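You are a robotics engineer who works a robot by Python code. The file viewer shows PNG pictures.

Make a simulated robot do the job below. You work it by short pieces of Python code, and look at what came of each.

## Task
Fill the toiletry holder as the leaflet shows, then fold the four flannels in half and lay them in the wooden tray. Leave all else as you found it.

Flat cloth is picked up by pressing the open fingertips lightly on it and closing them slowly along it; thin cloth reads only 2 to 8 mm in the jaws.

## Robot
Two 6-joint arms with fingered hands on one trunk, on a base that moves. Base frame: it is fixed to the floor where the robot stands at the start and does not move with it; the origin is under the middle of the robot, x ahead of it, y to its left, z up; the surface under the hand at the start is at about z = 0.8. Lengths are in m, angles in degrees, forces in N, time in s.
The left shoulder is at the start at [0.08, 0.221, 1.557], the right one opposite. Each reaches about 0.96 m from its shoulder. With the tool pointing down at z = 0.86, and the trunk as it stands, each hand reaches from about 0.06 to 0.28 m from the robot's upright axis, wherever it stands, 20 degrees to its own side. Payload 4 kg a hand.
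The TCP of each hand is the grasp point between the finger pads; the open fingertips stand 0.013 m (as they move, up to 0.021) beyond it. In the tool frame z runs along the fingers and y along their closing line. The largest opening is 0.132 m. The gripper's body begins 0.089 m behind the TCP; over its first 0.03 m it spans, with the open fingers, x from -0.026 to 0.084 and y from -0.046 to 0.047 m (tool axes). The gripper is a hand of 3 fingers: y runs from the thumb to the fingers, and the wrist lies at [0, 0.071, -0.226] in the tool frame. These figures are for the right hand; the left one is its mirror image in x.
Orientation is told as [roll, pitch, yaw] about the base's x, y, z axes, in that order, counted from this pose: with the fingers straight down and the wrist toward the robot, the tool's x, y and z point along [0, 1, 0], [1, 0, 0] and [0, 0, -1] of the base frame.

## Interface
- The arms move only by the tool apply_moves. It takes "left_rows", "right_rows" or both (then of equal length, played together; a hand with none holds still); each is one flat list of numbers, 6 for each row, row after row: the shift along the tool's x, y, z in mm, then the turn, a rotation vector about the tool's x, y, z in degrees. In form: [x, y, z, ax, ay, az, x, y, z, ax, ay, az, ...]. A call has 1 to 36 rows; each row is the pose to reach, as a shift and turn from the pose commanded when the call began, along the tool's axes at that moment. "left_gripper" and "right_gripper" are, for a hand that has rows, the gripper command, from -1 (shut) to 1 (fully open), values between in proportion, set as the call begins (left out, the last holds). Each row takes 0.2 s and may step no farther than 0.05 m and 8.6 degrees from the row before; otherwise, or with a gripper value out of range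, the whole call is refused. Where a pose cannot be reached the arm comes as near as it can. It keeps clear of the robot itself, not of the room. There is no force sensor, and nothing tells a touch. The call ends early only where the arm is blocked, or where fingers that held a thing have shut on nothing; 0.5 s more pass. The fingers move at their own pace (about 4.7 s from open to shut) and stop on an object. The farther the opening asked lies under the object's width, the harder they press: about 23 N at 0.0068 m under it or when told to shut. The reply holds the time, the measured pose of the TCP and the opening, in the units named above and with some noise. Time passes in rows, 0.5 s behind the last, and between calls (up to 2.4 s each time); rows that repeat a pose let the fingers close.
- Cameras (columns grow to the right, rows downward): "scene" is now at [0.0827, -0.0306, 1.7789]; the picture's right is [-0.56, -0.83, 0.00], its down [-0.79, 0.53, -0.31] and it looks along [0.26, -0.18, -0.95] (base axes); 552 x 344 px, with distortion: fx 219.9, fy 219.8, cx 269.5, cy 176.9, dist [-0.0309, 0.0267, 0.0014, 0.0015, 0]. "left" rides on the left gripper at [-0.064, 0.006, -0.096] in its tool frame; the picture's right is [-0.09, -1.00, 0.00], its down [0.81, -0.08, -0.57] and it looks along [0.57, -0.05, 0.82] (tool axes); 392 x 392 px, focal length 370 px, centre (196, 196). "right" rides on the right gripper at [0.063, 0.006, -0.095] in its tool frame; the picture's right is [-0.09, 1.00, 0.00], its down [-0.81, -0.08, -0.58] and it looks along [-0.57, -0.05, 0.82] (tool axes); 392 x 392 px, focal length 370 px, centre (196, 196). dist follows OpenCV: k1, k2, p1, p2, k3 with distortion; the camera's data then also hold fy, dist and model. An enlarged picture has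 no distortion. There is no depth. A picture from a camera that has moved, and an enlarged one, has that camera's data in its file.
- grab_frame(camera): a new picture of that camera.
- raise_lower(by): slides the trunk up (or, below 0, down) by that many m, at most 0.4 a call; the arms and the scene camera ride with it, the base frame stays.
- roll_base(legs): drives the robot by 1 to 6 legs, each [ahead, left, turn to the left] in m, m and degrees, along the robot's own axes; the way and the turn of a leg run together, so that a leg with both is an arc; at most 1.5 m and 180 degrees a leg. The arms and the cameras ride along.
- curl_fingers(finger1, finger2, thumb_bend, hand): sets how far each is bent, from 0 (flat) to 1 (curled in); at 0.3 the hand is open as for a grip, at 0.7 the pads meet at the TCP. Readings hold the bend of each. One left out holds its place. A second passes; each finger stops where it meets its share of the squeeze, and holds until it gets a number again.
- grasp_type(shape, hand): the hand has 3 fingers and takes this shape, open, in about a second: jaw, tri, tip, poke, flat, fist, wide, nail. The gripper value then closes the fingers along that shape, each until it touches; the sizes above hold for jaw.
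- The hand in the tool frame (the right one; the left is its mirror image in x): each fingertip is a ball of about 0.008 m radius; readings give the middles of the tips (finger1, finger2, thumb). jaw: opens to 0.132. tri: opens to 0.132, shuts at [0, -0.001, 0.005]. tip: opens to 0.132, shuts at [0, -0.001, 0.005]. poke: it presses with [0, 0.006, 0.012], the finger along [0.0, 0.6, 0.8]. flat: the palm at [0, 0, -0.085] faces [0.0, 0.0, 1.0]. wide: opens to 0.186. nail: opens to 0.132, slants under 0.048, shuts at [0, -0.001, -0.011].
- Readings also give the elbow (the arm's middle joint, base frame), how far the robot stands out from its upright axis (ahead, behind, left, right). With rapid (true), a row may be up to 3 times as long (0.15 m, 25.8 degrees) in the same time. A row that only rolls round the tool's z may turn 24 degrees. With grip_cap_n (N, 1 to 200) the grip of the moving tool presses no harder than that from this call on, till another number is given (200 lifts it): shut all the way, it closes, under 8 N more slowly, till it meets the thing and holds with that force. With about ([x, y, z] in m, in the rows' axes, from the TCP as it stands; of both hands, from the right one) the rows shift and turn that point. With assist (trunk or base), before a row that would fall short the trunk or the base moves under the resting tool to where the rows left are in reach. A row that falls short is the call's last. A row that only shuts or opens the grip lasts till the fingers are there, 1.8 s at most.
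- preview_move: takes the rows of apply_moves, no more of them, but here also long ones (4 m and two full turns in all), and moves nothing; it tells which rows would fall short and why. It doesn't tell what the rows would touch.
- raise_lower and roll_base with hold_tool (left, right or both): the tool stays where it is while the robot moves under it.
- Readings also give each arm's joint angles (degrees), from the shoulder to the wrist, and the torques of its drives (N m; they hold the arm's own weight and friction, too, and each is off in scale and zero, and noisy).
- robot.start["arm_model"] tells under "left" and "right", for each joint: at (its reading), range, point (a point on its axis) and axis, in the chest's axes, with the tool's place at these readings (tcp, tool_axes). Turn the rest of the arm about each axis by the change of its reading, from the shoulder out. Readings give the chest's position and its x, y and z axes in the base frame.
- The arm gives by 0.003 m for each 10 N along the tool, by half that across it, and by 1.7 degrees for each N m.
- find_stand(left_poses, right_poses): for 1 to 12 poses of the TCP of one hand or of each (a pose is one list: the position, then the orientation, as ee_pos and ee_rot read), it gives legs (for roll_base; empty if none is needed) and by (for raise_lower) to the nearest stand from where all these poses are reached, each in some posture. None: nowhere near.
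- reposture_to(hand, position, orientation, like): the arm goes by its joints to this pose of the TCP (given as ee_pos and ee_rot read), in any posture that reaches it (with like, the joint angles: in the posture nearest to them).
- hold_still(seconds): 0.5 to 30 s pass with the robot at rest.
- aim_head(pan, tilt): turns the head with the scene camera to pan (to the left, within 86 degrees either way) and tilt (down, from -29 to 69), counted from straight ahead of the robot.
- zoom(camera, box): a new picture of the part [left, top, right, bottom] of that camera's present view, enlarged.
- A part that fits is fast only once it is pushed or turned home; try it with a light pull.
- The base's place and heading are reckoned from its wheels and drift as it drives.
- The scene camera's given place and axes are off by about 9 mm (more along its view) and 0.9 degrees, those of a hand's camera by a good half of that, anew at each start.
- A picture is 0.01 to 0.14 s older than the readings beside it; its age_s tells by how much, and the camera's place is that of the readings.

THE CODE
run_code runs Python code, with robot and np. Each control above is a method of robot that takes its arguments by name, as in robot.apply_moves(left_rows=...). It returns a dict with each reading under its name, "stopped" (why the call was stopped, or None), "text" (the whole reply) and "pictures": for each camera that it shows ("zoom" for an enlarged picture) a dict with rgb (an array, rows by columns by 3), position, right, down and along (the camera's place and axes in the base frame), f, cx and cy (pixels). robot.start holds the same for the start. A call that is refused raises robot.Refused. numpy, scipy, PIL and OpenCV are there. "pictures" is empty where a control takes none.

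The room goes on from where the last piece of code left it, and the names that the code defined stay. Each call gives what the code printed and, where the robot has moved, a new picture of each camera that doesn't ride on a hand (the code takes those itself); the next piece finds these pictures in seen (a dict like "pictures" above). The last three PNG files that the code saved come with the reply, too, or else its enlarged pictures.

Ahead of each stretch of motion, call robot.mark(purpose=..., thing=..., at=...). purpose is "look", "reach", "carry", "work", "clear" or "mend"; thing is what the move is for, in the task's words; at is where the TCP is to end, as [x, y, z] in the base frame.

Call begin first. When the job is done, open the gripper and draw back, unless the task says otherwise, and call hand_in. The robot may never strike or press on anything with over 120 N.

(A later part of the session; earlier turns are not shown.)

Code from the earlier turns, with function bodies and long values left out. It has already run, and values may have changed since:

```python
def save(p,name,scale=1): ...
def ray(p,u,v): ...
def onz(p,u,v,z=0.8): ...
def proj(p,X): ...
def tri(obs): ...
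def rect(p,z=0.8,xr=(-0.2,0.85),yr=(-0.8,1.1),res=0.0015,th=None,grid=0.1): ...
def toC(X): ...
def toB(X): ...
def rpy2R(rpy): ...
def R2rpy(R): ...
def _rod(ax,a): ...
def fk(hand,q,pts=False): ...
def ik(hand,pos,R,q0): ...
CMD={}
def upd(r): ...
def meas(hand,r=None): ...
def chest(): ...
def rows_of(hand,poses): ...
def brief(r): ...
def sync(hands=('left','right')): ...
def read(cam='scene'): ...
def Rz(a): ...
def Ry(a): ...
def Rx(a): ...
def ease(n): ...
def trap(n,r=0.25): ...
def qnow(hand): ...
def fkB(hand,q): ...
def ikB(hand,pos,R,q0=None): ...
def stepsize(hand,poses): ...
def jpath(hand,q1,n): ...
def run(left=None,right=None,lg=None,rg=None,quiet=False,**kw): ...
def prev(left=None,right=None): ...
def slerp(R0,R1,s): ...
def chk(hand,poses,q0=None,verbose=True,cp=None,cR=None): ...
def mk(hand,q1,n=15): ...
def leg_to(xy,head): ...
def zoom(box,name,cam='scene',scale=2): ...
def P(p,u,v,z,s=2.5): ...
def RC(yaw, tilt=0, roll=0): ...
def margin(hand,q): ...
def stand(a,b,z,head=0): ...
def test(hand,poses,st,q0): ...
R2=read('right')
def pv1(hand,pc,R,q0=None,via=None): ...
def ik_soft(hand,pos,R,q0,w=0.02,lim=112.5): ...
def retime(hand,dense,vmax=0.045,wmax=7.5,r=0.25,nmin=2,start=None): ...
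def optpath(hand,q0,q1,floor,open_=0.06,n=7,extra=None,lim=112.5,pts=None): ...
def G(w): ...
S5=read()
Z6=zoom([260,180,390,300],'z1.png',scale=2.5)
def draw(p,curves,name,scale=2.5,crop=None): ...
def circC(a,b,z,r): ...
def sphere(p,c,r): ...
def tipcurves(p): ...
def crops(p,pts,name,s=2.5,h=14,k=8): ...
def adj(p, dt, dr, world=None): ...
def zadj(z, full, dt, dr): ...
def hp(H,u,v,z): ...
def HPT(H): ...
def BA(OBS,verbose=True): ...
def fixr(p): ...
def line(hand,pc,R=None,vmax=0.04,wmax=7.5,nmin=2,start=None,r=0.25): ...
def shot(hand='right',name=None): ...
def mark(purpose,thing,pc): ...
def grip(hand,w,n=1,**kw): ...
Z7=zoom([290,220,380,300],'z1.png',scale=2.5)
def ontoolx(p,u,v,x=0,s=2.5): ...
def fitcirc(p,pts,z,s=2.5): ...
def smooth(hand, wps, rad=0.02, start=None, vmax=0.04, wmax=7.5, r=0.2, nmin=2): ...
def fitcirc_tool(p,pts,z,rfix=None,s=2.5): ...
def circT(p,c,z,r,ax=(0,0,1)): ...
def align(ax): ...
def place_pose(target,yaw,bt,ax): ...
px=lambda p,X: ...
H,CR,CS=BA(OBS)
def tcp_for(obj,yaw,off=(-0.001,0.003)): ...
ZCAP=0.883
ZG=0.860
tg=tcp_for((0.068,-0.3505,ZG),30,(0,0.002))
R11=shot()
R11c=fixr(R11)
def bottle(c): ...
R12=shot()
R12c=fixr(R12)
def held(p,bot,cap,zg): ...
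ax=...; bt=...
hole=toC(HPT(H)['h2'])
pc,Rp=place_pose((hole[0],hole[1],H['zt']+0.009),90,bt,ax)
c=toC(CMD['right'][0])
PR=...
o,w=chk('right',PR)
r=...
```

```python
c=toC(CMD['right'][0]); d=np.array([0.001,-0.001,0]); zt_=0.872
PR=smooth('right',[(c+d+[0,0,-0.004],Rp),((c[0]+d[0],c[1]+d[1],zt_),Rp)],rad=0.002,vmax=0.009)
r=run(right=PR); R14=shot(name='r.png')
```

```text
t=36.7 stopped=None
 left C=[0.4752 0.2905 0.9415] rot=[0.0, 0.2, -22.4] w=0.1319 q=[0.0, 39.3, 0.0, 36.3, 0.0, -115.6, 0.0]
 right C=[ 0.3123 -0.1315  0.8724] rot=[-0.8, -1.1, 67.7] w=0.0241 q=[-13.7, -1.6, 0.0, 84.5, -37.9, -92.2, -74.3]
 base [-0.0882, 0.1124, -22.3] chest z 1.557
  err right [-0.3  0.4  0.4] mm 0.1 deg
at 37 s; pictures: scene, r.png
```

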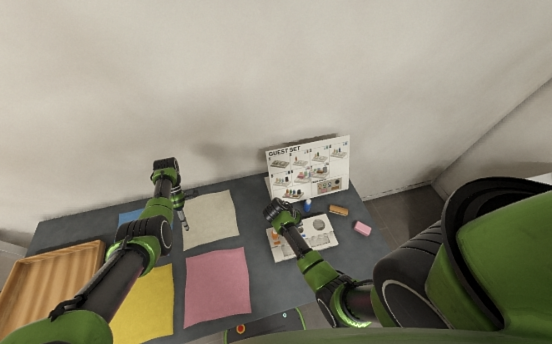

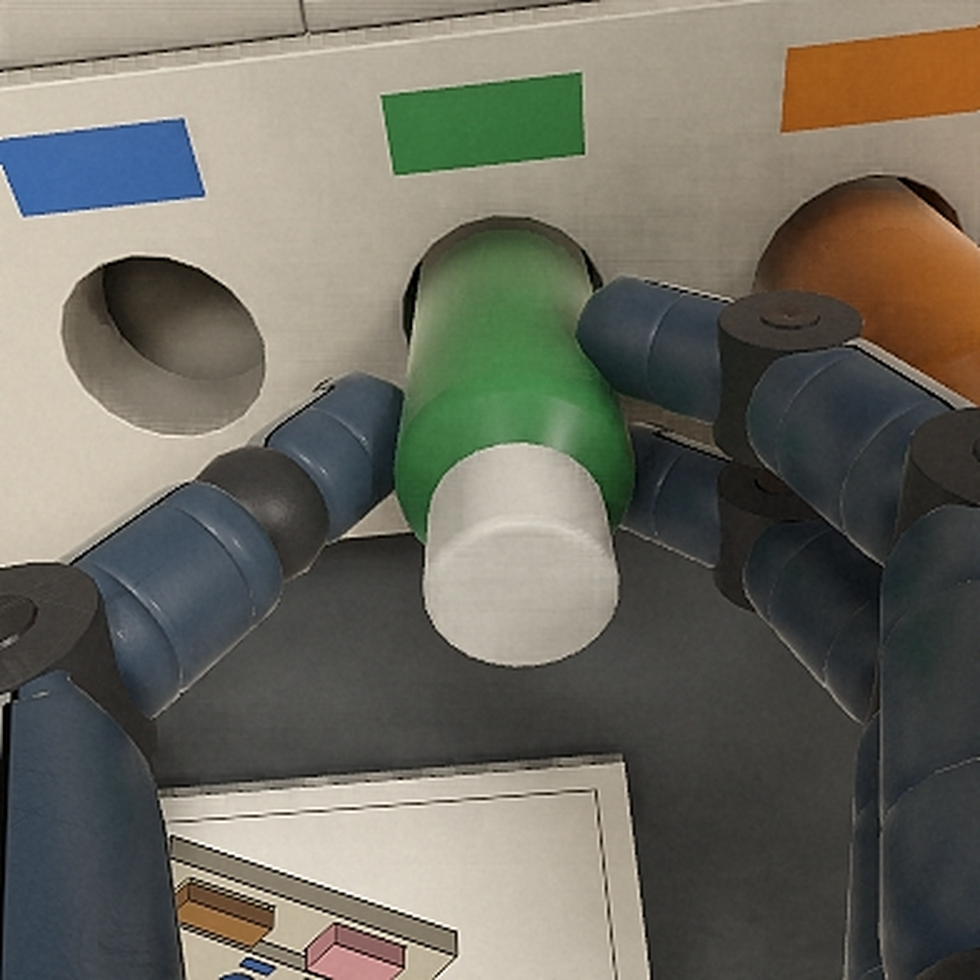

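```python
Z6c=zadj(Z6,S5,CS[:3],CS[3:]); bl=P(Z6c,570,150,ZCAP); print(bl, P(fixr(R2),451,765,H['z0']))
mark('clear','green bottle',toC(CMD['right'][0])+[0,0,0.05])
r=grip('right',0.036,quiet=True); print(r['right_gripper_width'],r['right_fingertips'])
c=toC(CMD['right'][0]); tg=tcp_for((bl[0],bl[1],0.922),85,(0,0.002))
r=run(right=line('right',(c[0],c[1]-0.002,0.925),RC(90),vmax=0.03),quiet=True)
PR=smooth('right',[((0.37,-0.2,0.935),RC(88)),(tg,RC(85))],rad=0.05,vmax=0.045)
o,w=chk('right',PR)
mark('reach','blue bottle',(tg[0],tg[1],ZG))
if w<1e-3 and np.abs(o[:,5]).max()<113.5:
    r=run(right=PR,rg=G(0.052)); R15=shot(); R15c=fixr(R15); draw(R15c,bottle(bl),'r.png')
```

```text
[ 0.4169 -0.2633  0.883 ] [ 0.4181 -0.2667  0.7926]
0.035 [[0.0124, 0.0259, 0.0057], [-0.0117, 0.0255, 0.0052], [0.0002, -0.0268, 0.0042]]
right worst 0.0000 min [-11.  -0.   0.  72. -40. -98. -88.] max [  5.  15.   0.  92. -40. -87. -82.] maxstep [5. 5. 0. 7. 0. 4. 3.]
t=40.6 stopped=None
 left C=[0.4753 0.29   0.9414] rot=[0.0, 0.2, -22.4] w=0.1319 q=[0.0, 39.1, 0.0, 36.7, 0.0, -115.8, 0.0]
 right C=[ 0.4161 -0.2655  0.9219] rot=[-0.1, -0.2, 62.7] w=0.0511 q=[5.5, 13.6, 0.0, 74.1, -39.8, -87.6, -88.7]
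 base [-0.0882, 0.1124, -22.3] chest z 1.557
  err right [-0.7 -0.2 -0.1] mm 0.2 deg
at 41 s; pictures: scene, r.png
```

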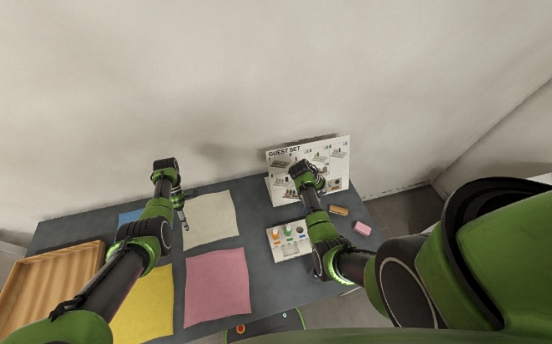

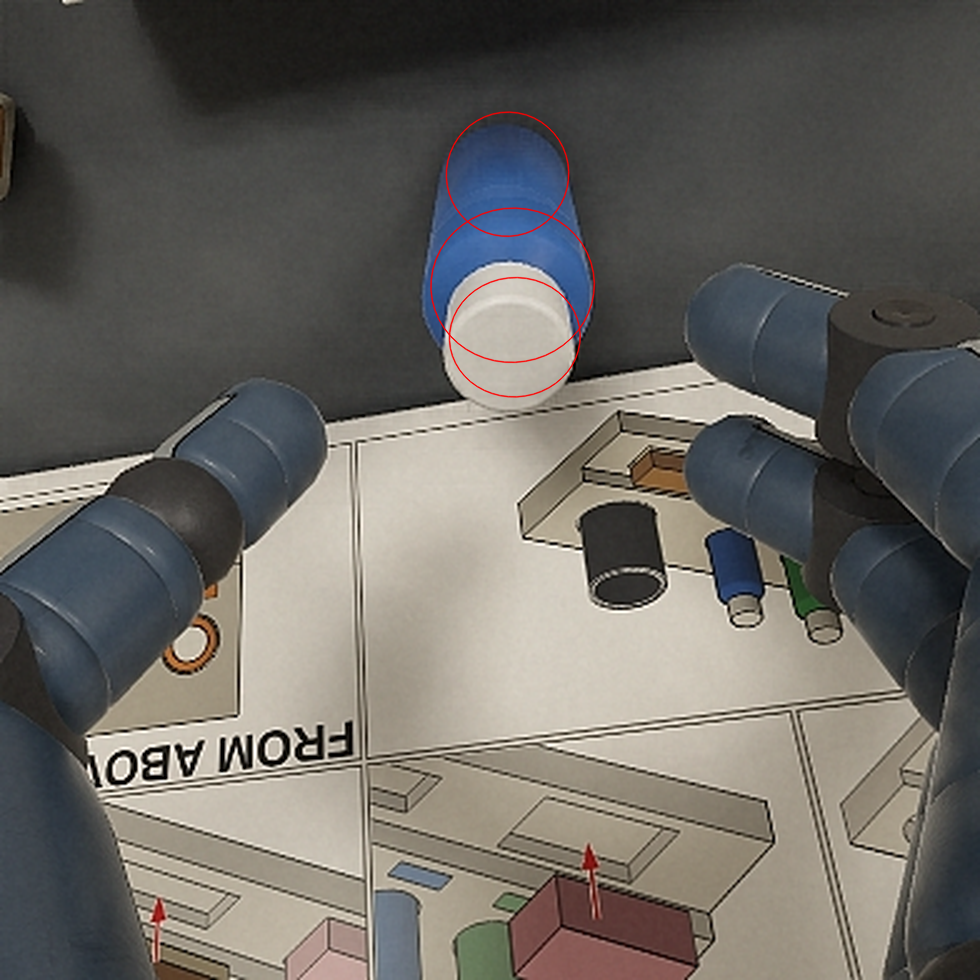

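```python
cb=fitcirc(R15c,[(444,350),(460,392),(509,410),(558,392),(575,350),(509,292)],ZCAP); print(cb)
tg=tcp_for((cb[0],cb[1],ZG),85,(0,0.002))+[0.0005,0,0]
r=run(right=smooth('right',[((tg[0],tg[1],0.905),RC(85)),(tg,RC(85))],rad=0.01,vmax=0.025),rg=G(0.047))
R16=shot(); R16c=fixr(R16); draw(R16c,bottle(cb),'r.png')
```

```text
[ 0.4194 -0.2646  0.011 ]
t=42.0 stopped=None
 left C=[0.4751 0.2902 0.9415] rot=[0.0, 0.2, -22.4] w=0.1319 q=[0.0, 39.1, 0.0, 36.7, 0.0, -115.8, 0.0]
 right C=[ 0.419  -0.2666  0.8599] rot=[-0.2, -0.1, 62.7] w=0.0471 q=[5.6, 17.1, 0.0, 58.4, -40.9, -78.3, -80.8]
 base [-0.0882, 0.1124, -22.3] chest z 1.557
  err right [-0.8  0.  -0.1] mm 0.2 deg
at 42 s; pictures: scene, r.png
```

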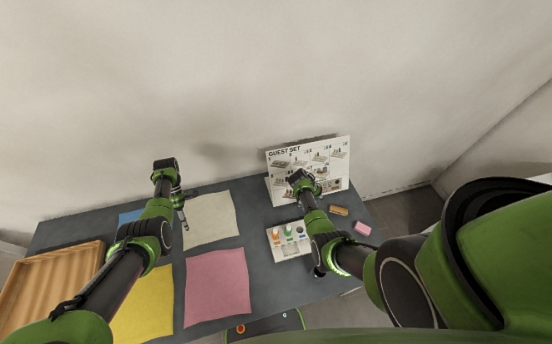

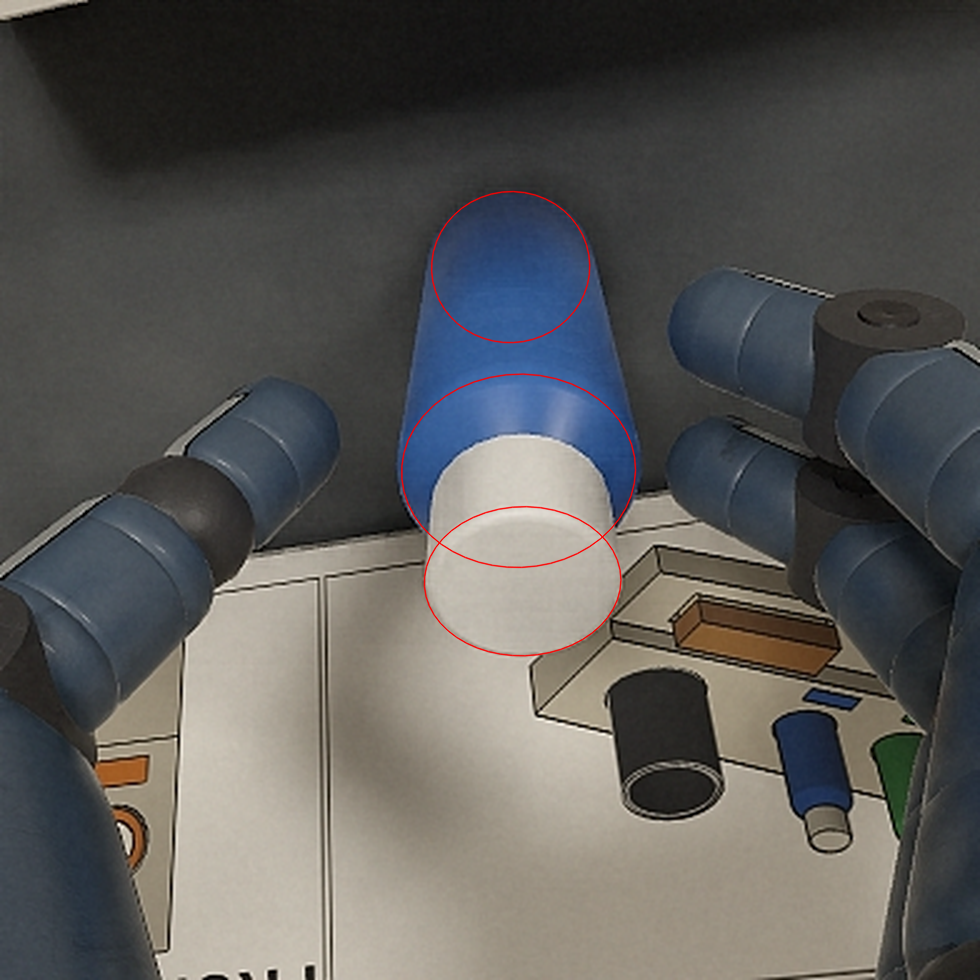

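```python
r=grip('right',0,grip_cap_n=12); print(r['right_fingertips'])
R17=shot(); R17c=fixr(R17); draw(R17c,bottle(cb),'r.png')
```

```text
t=43.6 stopped=None
 left C=[0.4753 0.2902 0.9414] rot=[0.0, 0.2, -22.4] w=0.1319 q=[0.0, 39.1, 0.0, 36.6, 0.0, -115.7, 0.0]
 right C=[ 0.4194 -0.2664  0.8597] rot=[-0.2, -0.1, 62.7] w=0.0255 q=[5.5, 17.2, 0.0, 58.3, -40.9, -78.3, -80.8]
 base [-0.0882, 0.1124, -22.3] chest z 1.557
  err right [-0.4  0.2 -0.3] mm 0.2 deg
[[0.0126, 0.0213, 0.0048], [-0.0117, 0.0196, 0.0048], [0.0004, -0.0201, 0.0031]]
at 44 s; pictures: scene, r.png
```

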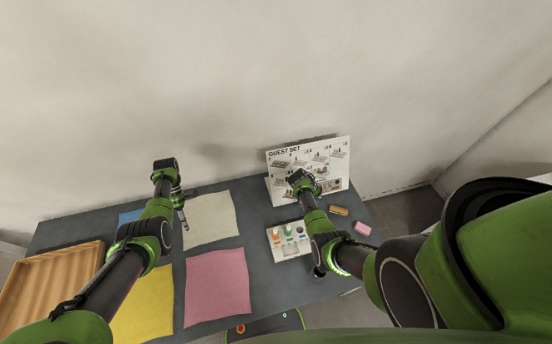

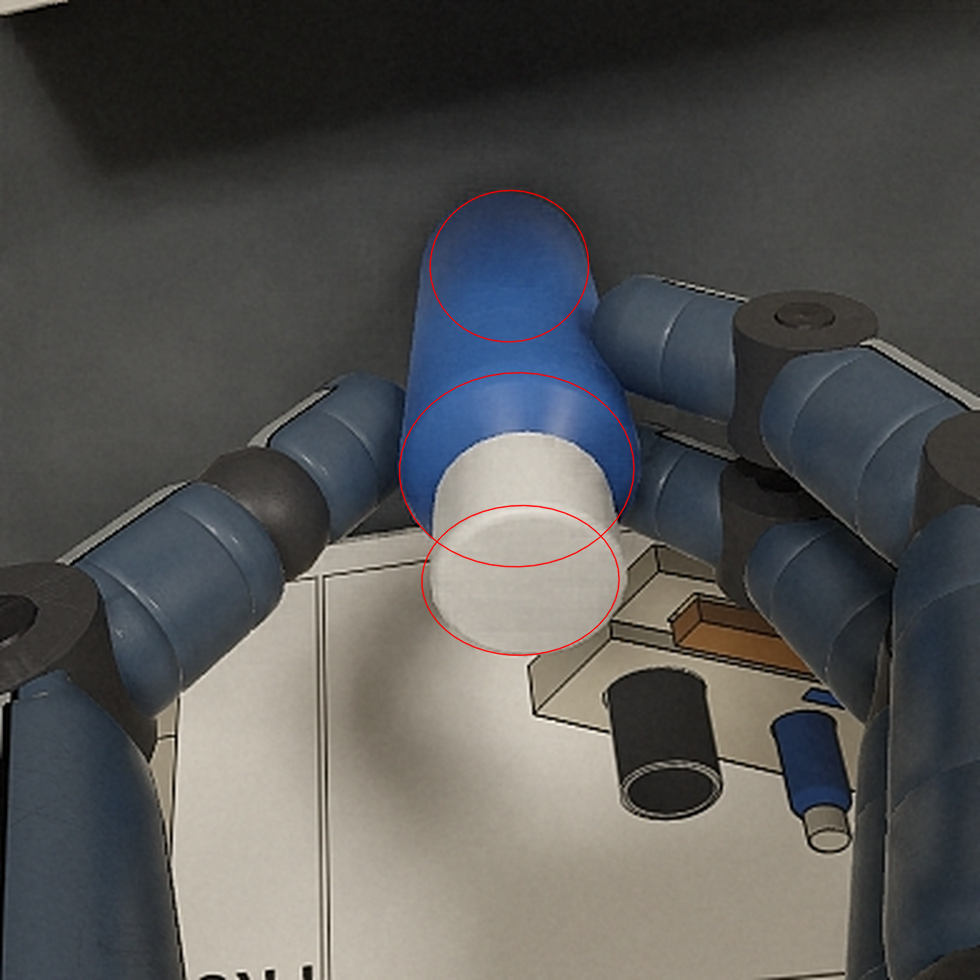

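```python
bt,ax=held(R17c,[(426,250),(441,220),(470,199),(507,191),(544,198),(571,219),(587,252)],[(429,580),(459,634),(527,655),(596,634),(626,580),(527,505)],0.8597)
hole=toC(HPT(H)['h3']); print(hole)
pc,Rp=place_pose((hole[0]+0.001,hole[1]-0.0007,H['zt']+0.009),90,bt,ax); print(pc)
c=toC(CMD['right'][0])
PR=smooth('right',[((c[0],c[1],0.92),RC(85)),((pc[0],pc[1]-0.002,0.92),Rp),(pc,Rp)],rad=[0.022,0.015],vmax=0.035)
o,w=chk('right',PR)
mark('carry','blue bottle',pc-[0,0,0.03])
if w<1e-3 and np.abs(o[:,5]).max()<113.5:
    r=run(right=PR); R18=shot(); R18c=fixr(R18)
    draw(R18c,[circT(R18c,bt,bt[2],0.015,ax),circC(*toC(HPT(H)['h3']),0.0175),circC(*toC(HPT(H)['hc']),0.029)],'r.png')
    T,R=R18['pose']; print('bottom',toC(T+R@bt))
```

```text
bottom [0.0005 0.0012 0.015 ] top [-0.0001  0.0027  0.0108] lean [ 0.3647 -0.9525]
[ 0.3132 -0.1894  0.8258]
[ 0.3142 -0.1924  0.9019]
right worst 0.0000 min [ -4.  -3.   0.  60. -41. -92. -89.] max [  5.  17.   0.  93. -39. -80. -82.] maxstep [3. 5. 0. 9. 1. 5. 4.]
t=45.6 stopped=None
 left C=[0.4757 0.2902 0.9414] rot=[0.0, 0.2, -22.4] w=0.1319 q=[0.0, 39.3, 0.0, 36.2, 0.0, -115.6, 0.0]
 right C=[ 0.314  -0.1923  0.9022] rot=[-0.4, -1.0, 67.7] w=0.0251 q=[-4.1, -3.6, 0.0, 91.6, -38.9, -90.5, -85.2]
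 base [-0.0882, 0.1124, -22.3] chest z 1.557
  err right [-0.3  0.1  0.3] mm 0.1 deg
bottom [ 0.3139 -0.1899  0.8351]
at 46 s; pictures: scene, r.png
```

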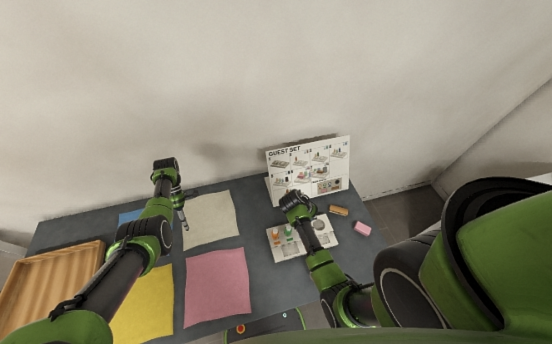

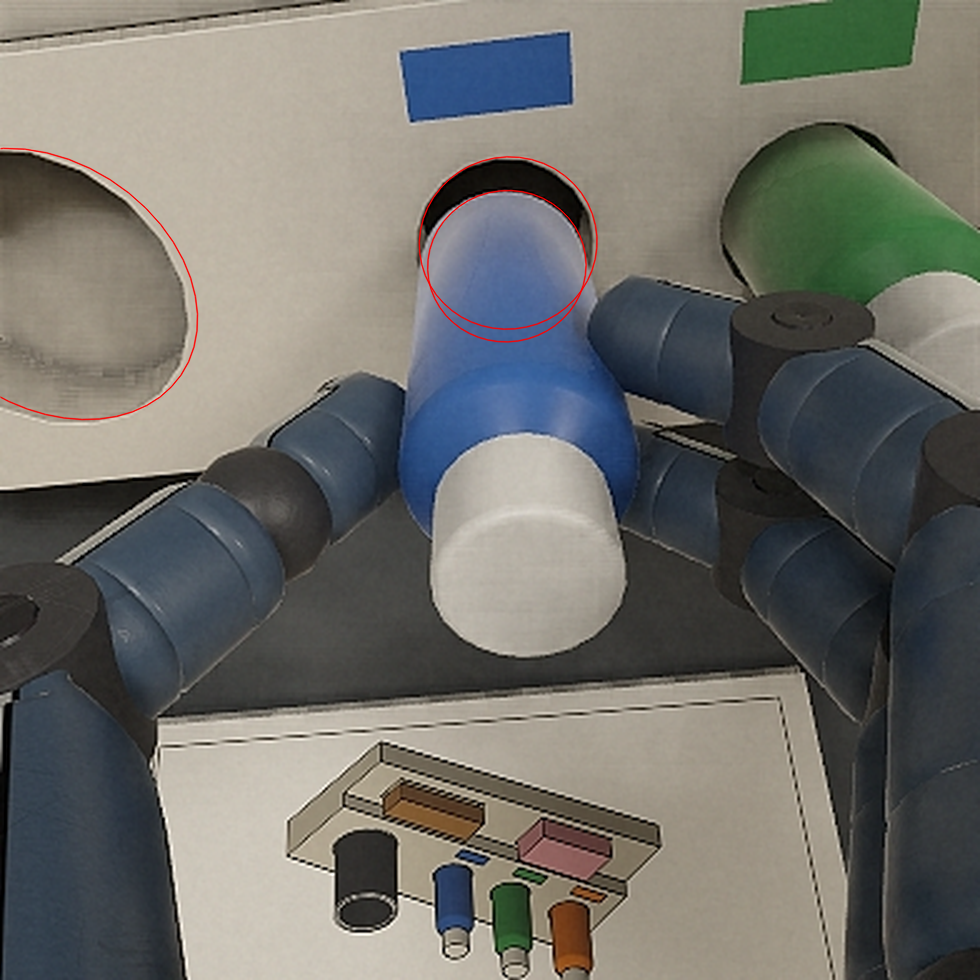

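```python
c=toC(CMD['right'][0]); zt_=0.8718
r=run(right=line('right',(c[0],c[1],zt_),Rp,vmax=0.01)); R19=shot(name='r.png')
Z7c=zadj(Z7,S5,CS[:3],CS[3:])
rim=[(451,535),(475,485),(520,468),(570,485),(599,545),(580,605),(530,627),(478,600)]
for z in (0.86,0.865,0.87,0.875): print(z,fitcirc(Z7c,rim,z))
print(fitcirc(Z7c,[(415,595),(425,635),(455,662),(495,672),(530,662)],H['z0']))
```

```text
t=47.1 stopped=None
 left C=[0.4752 0.2903 0.9415] rot=[0.0, 0.2, -22.4] w=0.1319 q=[0.0, 39.3, 0.0, 36.3, 0.0, -115.6, 0.0]
 right C=[ 0.314  -0.1922  0.8723] rot=[-0.4, -1.0, 67.7] w=0.0251 q=[-4.1, -2.6, 0.0, 85.5, -39.0, -86.6, -82.0]
 base [-0.0882, 0.1124, -22.3] chest z 1.557
  err right [-0.2  0.2  0.5] mm 0.1 deg
0.86 [ 0.1173 -0.202   0.0277]
0.865 [ 0.1166 -0.2007  0.0276]
0.87 [ 0.1159 -0.1994  0.0274]
0.875 [ 0.1152 -0.198   0.0273]
[ 0.1131 -0.1962  0.0275]
at 47 s; pictures: scene, r.png
```

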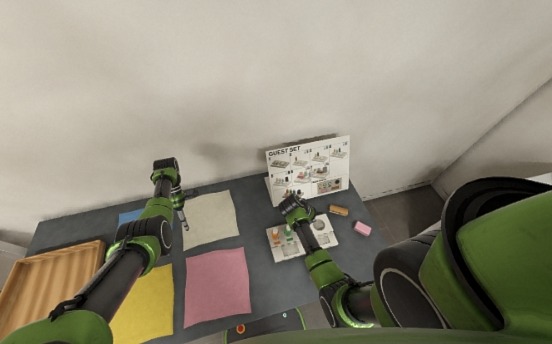

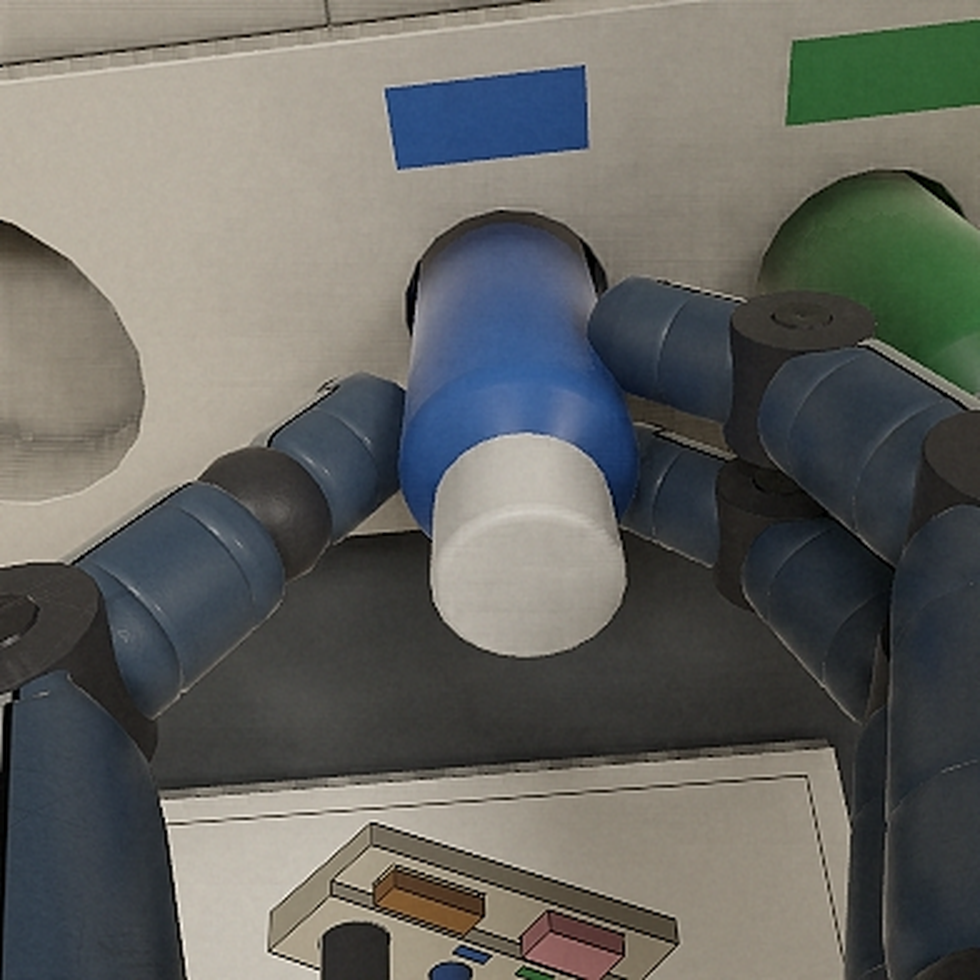

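```python
mark('clear','blue bottle',toC(CMD['right'][0])+[0,0,0.05])
r=grip('right',0.036,quiet=True)
c=toC(CMD['right'][0])
r=run(right=line('right',(c[0],c[1]-0.002,0.925),RC(90),vmax=0.03),quiet=True)
tg=tcp_for((0.114,-0.197,0.925),85,(0,0.001))
PR=smooth('right',[((0.25,-0.196,0.932),RC(89)),(tg,RC(85))],rad=0.05,vmax=0.04)
o,w=chk('right',PR)
mark('reach','cup',(tg[0],tg[1],0.86))
if w<1e-3 and np.abs(o[:,5]).max()<113.5:
    r=run(right=PR,rg=G(0.078)); R20=shot(); R20c=fixr(R20); draw(R20c,[circC(0.114,-0.197,0.878,0.027),circC(0.114,-0.197,H['z0'],0.027)],'r.png')
```

```text
right worst 0.0000 min [ -8. -32.   0.  96. -40. -96. -87.] max [ -4.  -5.   0. 117. -39. -94. -77.] maxstep [1. 5. 0. 5. 0. 1. 3.]
t=51.3 stopped=None
 left C=[0.4753 0.2903 0.9417] rot=[0.0, 0.2, -22.4] w=0.1319 q=[0.0, 39.6, 0.0, 35.6, 0.0, -115.3, 0.0]
 right C=[ 0.1134 -0.1981  0.9251] rot=[0.0, -0.3, 62.8] w=0.0775 q=[-7.8, -33.1, 0.0, 117.6, -38.7, -93.7, -76.6]
 base [-0.0882, 0.1124, -22.3] chest z 1.557
  err right [-0.5 -0.1  0.1] mm 0.3 deg
at 51 s; pictures: scene, r.png
```

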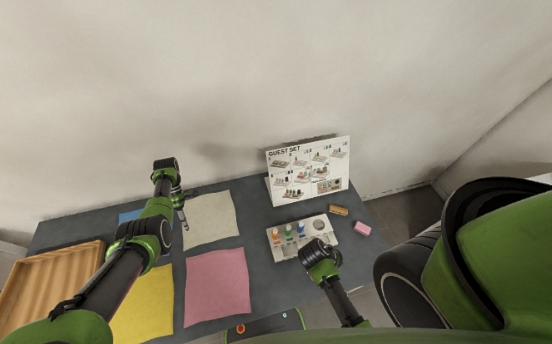

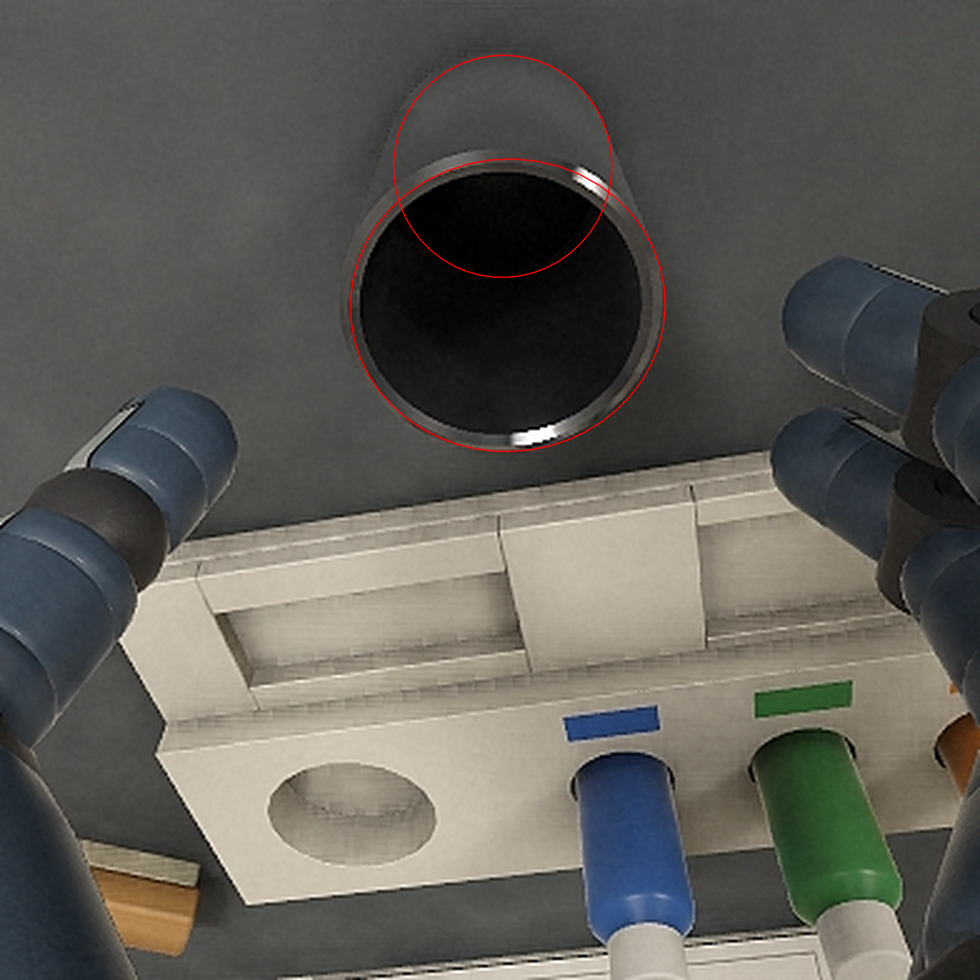

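```python
inn=[(360,302),(395,215),(500,171),(605,212),(641,300),(605,393),(500,436),(400,396)]
out=[(341,305),(385,195),(500,148),(618,192),(663,300),(620,408),(500,451),(385,412)]
inn7=[(457,540),(478,493),(522,475),(568,492),(591,545),(574,598),(530,619),(482,596)]
for z in (0.87,0.875,0.88,0.885): print(z,fitcirc(R20c,inn,z),fitcirc(R20c,out,z),fitcirc(Z7c,inn7,z))
print('hole',fitcirc(R20c,[(268,812),(290,777),(345,763),(405,777),(437,815),(415,852),(360,866),(298,850)],H['zt']),fitcirc(R18c,[(10,152),(80,168),(135,205),(175,262),(188,325),(165,392),(95,423),(20,412)],H['zt']),toC(HPT(H)['hc']))
im=R20['rgb'].astype(float); im=np.clip((im-45)*4,0,255).astype(np.uint8); q=dict(R20c); q['rgb']=im
draw(q,[],'r.png',crop=(300,0,720,480))
```

```text
0.87 [ 0.1166 -0.1985  0.0256] [ 0.1169 -0.1984  0.0295] [ 0.116  -0.1991  0.0248]
0.875 [ 0.1144 -0.1981  0.0248] [ 0.1147 -0.198   0.0285] [ 0.1153 -0.1977  0.0247]
0.88 [ 0.1121 -0.1978  0.0239] [ 0.1124 -0.1977  0.0276] [ 0.1146 -0.1964  0.0246]
0.885 [ 0.1099 -0.1974  0.0231] [ 0.1102 -0.1974  0.0266] [ 0.1139 -0.1951  0.0244]
hole [ 0.3141 -0.2849  0.0293] [ 0.3147 -0.2839  0.0293] [ 0.3142 -0.2821  0.8258]
at 51 s; pictures: r.png
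```

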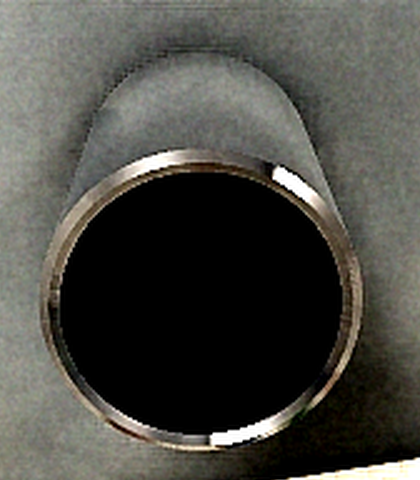

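```python
ZCUP=0.8765; cupc=(0.1137,-0.198)
tg=tcp_for((cupc[0],cupc[1],0.861),85,(0,0.001))+[0.0004,0,0]
r=run(right=smooth('right',[((tg[0],tg[1],0.905),RC(85)),(tg,RC(85))],rad=0.01,vmax=0.025),rg=G(0.072))
R21=shot(); R21c=fixr(R21); draw(R21c,[circC(*cupc,ZCUP,0.028),circC(*cupc,ZCUP,0.0246),circC(*cupc,H['z0'],0.028)],'r.png')
```

```text
t=52.6 stopped=None
 left C=[0.4749 0.2903 0.9417] rot=[0.0, 0.2, -22.4] w=0.1319 q=[0.0, 39.5, 0.0, 35.8, 0.0, -115.4, 0.0]
 right C=[ 0.1136 -0.1987  0.8613] rot=[0.0, -0.3, 62.9] w=0.0712 q=[-7.6, -30.2, 0.0, 105.1, -38.8, -86.0, -70.8]
 base [-0.0882, 0.1124, -22.3] chest z 1.557
  err right [-0.4  0.3  0.3] mm 0.4 deg
at 53 s; pictures: scene, r.png
```

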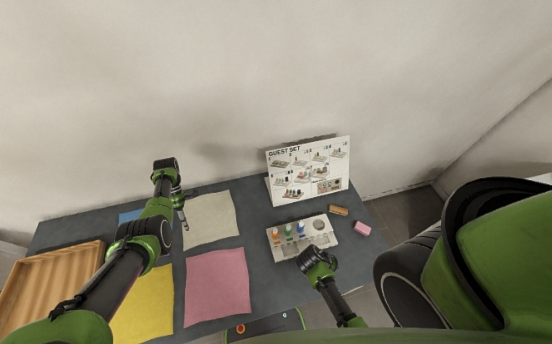

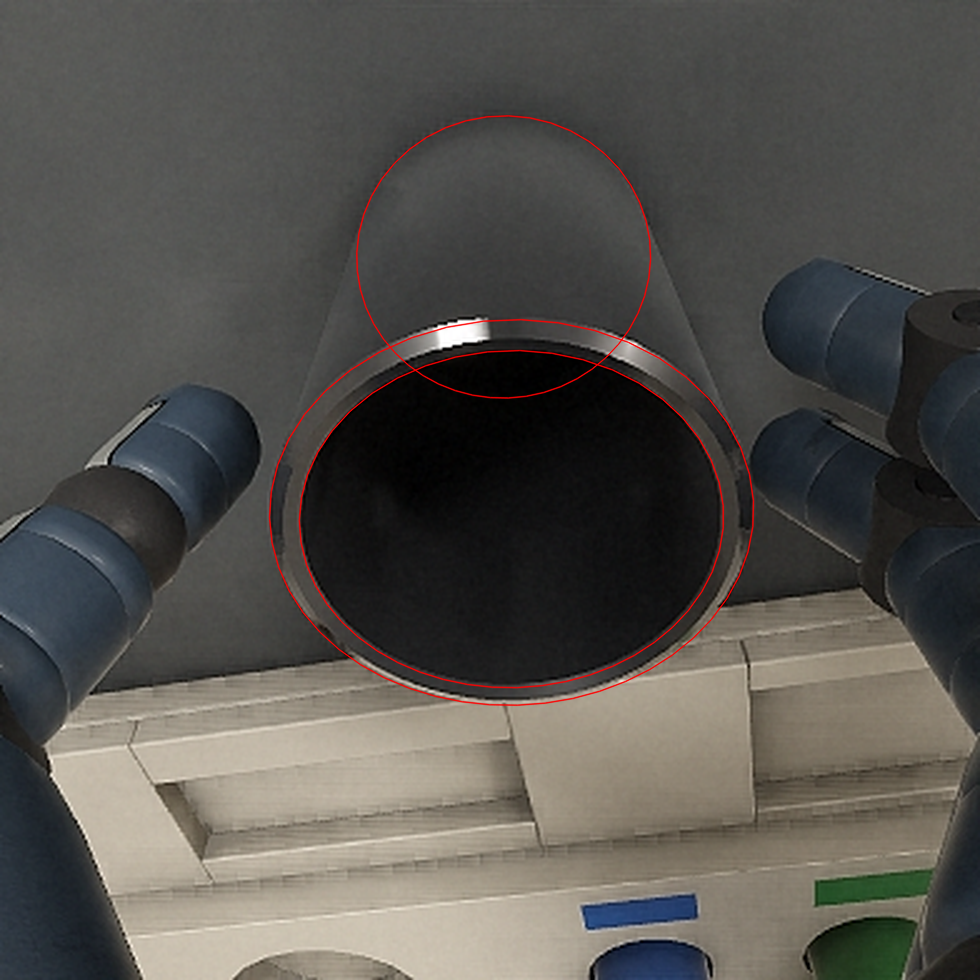

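```python
r=grip('right',0,grip_cap_n=14); print(r['right_fingertips'])
R22=shot(); R22c=fixr(R22); draw(R22c,[circC(*cupc,ZCUP,0.028),circC(*cupc,H['z0'],0.028)],'r.png')
```

```text
t=54.4 stopped=None
 left C=[0.4749 0.2902 0.9418] rot=[0.0, 0.2, -22.4] w=0.1319 q=[0.0, 39.5, 0.0, 35.8, 0.0, -115.4, 0.0]
 right C=[ 0.1135 -0.1988  0.861 ] rot=[0.0, -0.3, 62.8] w=0.0490 q=[-7.6, -30.2, 0.0, 105.0, -38.8, -86.0, -70.8]
 base [-0.0882, 0.1124, -22.3] chest z 1.557
  err right [-0.5  0.2  0. ] mm 0.3 deg
[[0.012, 0.032, 0.0049], [-0.0129, 0.0317, 0.005], [-0.0001, -0.033, 0.0036]]
at 54 s; pictures: scene, r.png
```

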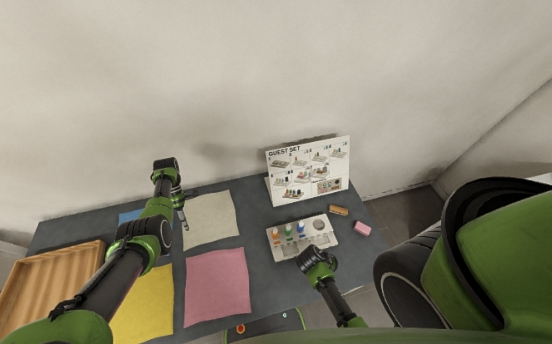

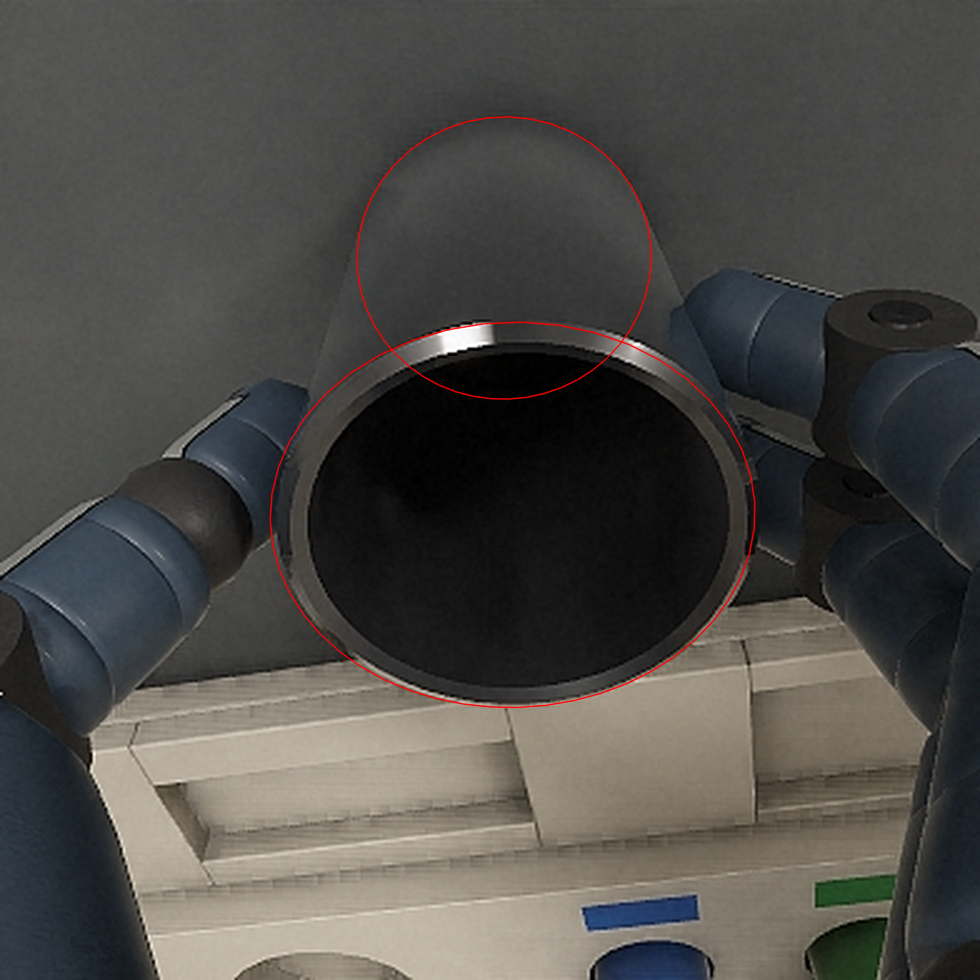

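```python
T,R=R22['pose']; bt=R.T@(toB((cupc[0],cupc[1],H['z0']))-T); ax=R.T@np.array([0,0,-1.])+[0,-0.008,0]; print(bt,ax)
holec=np.array([0.3146,-0.2840])
pc,Rp=place_pose((holec[0]+0.0003,holec[1],H['zt']+0.008),85,bt,ax); print(pc)
c=toC(CMD['right'][0])
PR=smooth('right',[((c[0]+0.005,c[1]-0.003,0.918),RC(85)),((0.23,-0.275,0.918),RC(85)),((pc[0],pc[1],0.918),Rp),(pc,Rp)],rad=[0.03,0.05,0.014],vmax=0.035)
o,w=chk('right',PR)
mark('carry','cup',pc-[0,0,0.03])
if w<1e-3 and np.abs(o[:,5]).max()<113.5:
    r=run(right=PR); R23=shot(); R23c=fixr(R23)
    draw(R23c,[circT(R23c,bt,bt[2],0.0275,ax),circC(*holec,H['zt'],0.0295)],'r.png'); save(R23,'a.png',2.5)
    T,R=R23['pose']; print('bottom',toC(T+R@bt))
```

```text
[-0.0001  0.0004  0.0684] [ 0.     -0.0132  1.    ]
[ 0.3147 -0.2853  0.9023]
right worst 0.0000 min [ -8. -31.   0.  88. -40. -91. -94.] max [ 10.  -1.   0. 114. -39. -85. -72.] maxstep [5. 5. 0. 5. 1. 3. 6.]
t=57.0 stopped=None
 left C=[0.4748 0.2902 0.9416] rot=[0.0, 0.2, -22.4] w=0.1319 q=[0.0, 39.2, 0.0, 36.4, 0.0, -115.6, 0.0]
 right C=[ 0.314  -0.285   0.9024] rot=[0.0, -0.9, 62.8] w=0.0490 q=[10.5, -1.5, 0.0, 89.4, -39.1, -84.7, -92.9]
 base [-0.0882, 0.1124, -22.3] chest z 1.557
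  err right [-0.7  0.4  0.1] mm 0.2 deg
bottom [ 0.3143 -0.2835  0.834 ]
at 57 s; pictures: scene, r.png, a.png
```

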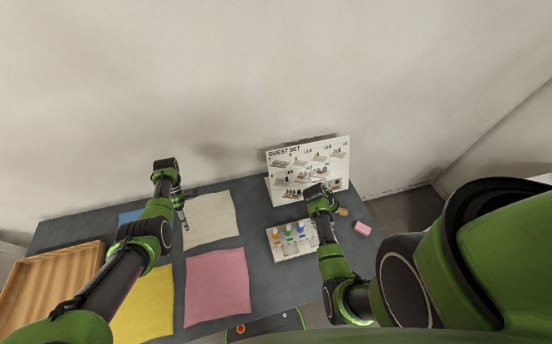

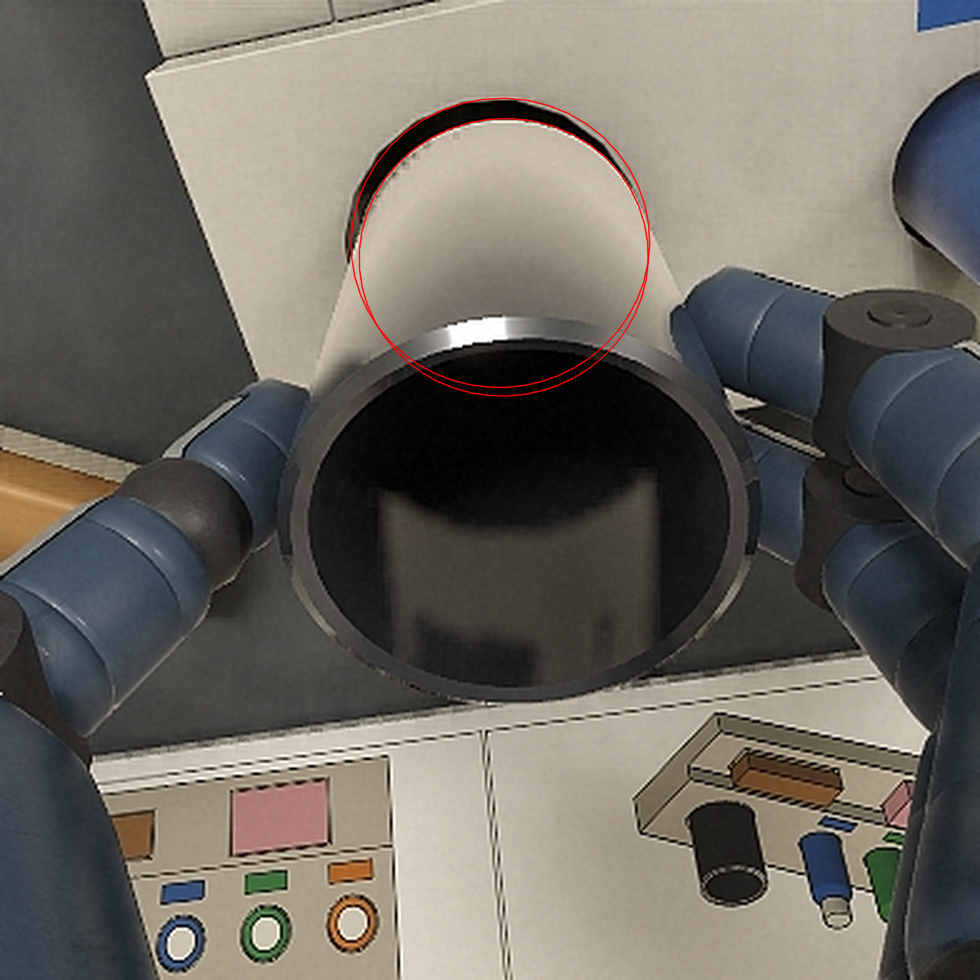

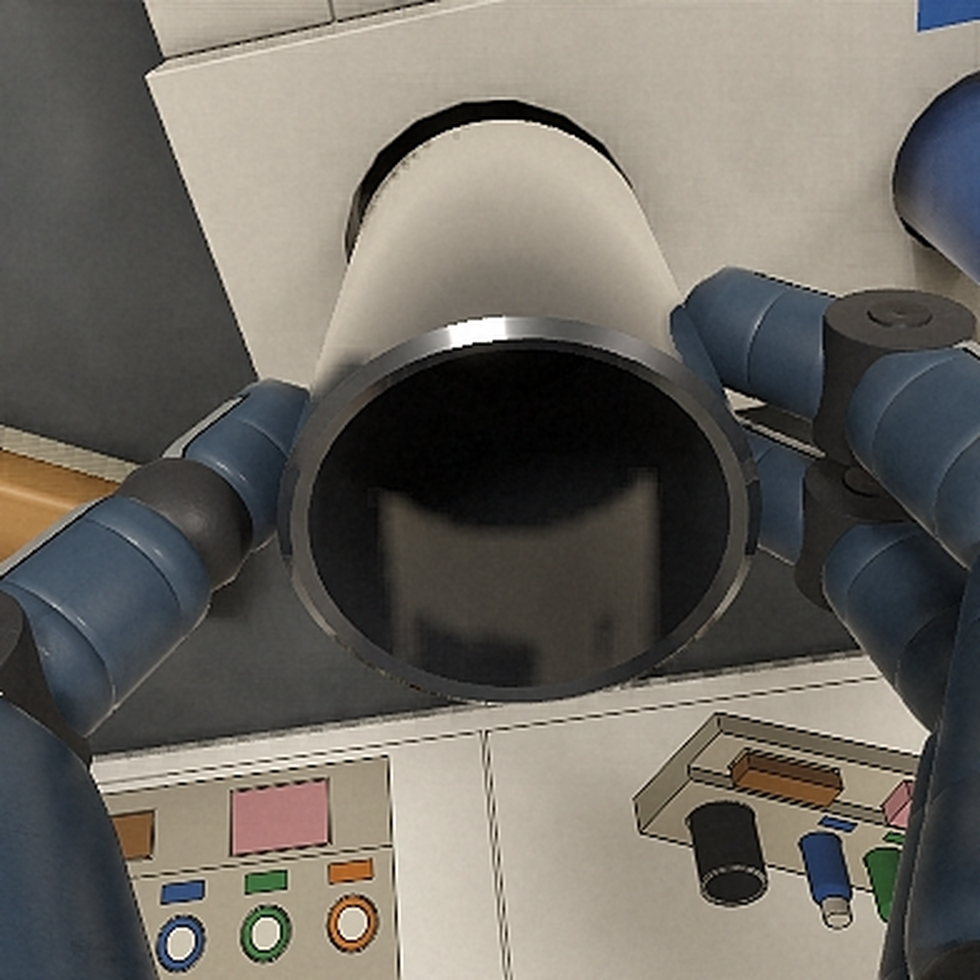

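```python
hc=fitcirc(R23c,[(344,238),(352,200),(377,153),(418,118),(470,101),(520,101),(573,120),(612,154)],H['zt']); print(hc)
cf=fitcirc_tool(R23c,[(362,222),(380,183),(415,148),(460,125),(503,119),(550,126),(597,151),(633,194)],bt[2]); print(cf)
cf=fitcirc_tool(R23c,[(362,222),(380,183),(415,148),(460,125),(503,119),(550,126),(597,151),(633,194)],bt[2],0.0272)
T,R=R23['pose']; foot=toC(T+R@np.r_[cf[:2],bt[2]]); print(foot); d=np.r_[hc[:2]-foot[:2],0]; print(d)
fl=[(292,790),(310,805),(345,812),(385,810),(415,795)]
for z in (0.800,0.805,0.81): print(z,np.round([np.linalg.norm(P(R20c,u,v,z)[:2]-[0.3141,-0.2849])-0.0293 for u,v in fl],4))
```

```text
[ 0.3146 -0.2852  0.0296]
[-0.0007  0.0003  0.0279]
[ 0.3139 -0.2836  0.834 ]
[ 0.0007 -0.0016  0.    ]
0.8 [0.005  0.0071 0.005  0.0032 0.    ]
0.805 [ 0.0002  0.0009 -0.002  -0.0033 -0.0042]
0.81 [-0.0036 -0.0049 -0.009  -0.0094 -0.0072]
at 57 s; pictures: none, as the robot has not moved
```

```python
c=toC(CMD['right'][0]); zt_=0.861+0.0122
PR=smooth('right',[(c+d+[0,0,-0.003],Rp),((c[0]+d[0],c[1]+d[1],zt_),Rp)],rad=0.0015,vmax=0.006)
r=run(right=PR); R24=shot(name='r.png'); print(r['right_fingertips'])
```

```text
t=58.9 stopped=None
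 left C=[0.4753 0.2901 0.9415] rot=[0.0, 0.2, -22.4] w=0.1319 q=[0.0, 39.3, 0.0, 36.4, 0.0, -115.6, 0.0]
 right C=[ 0.3152 -0.2872  0.8732] rot=[-0.2, -0.8, 62.8] w=0.0490 q=[10.8, -0.5, 0.0, 83.4, -39.5, -80.5, -89.8]
 base [-0.0882, 0.1124, -22.3] chest z 1.557
  err right [-0.1 -0.2  0. ] mm 0.2 deg
[[0.012, 0.032, 0.0049], [-0.0129, 0.0317, 0.005], [-0.0001, -0.033, 0.0036]]
at 59 s; pictures: scene, r.png
```

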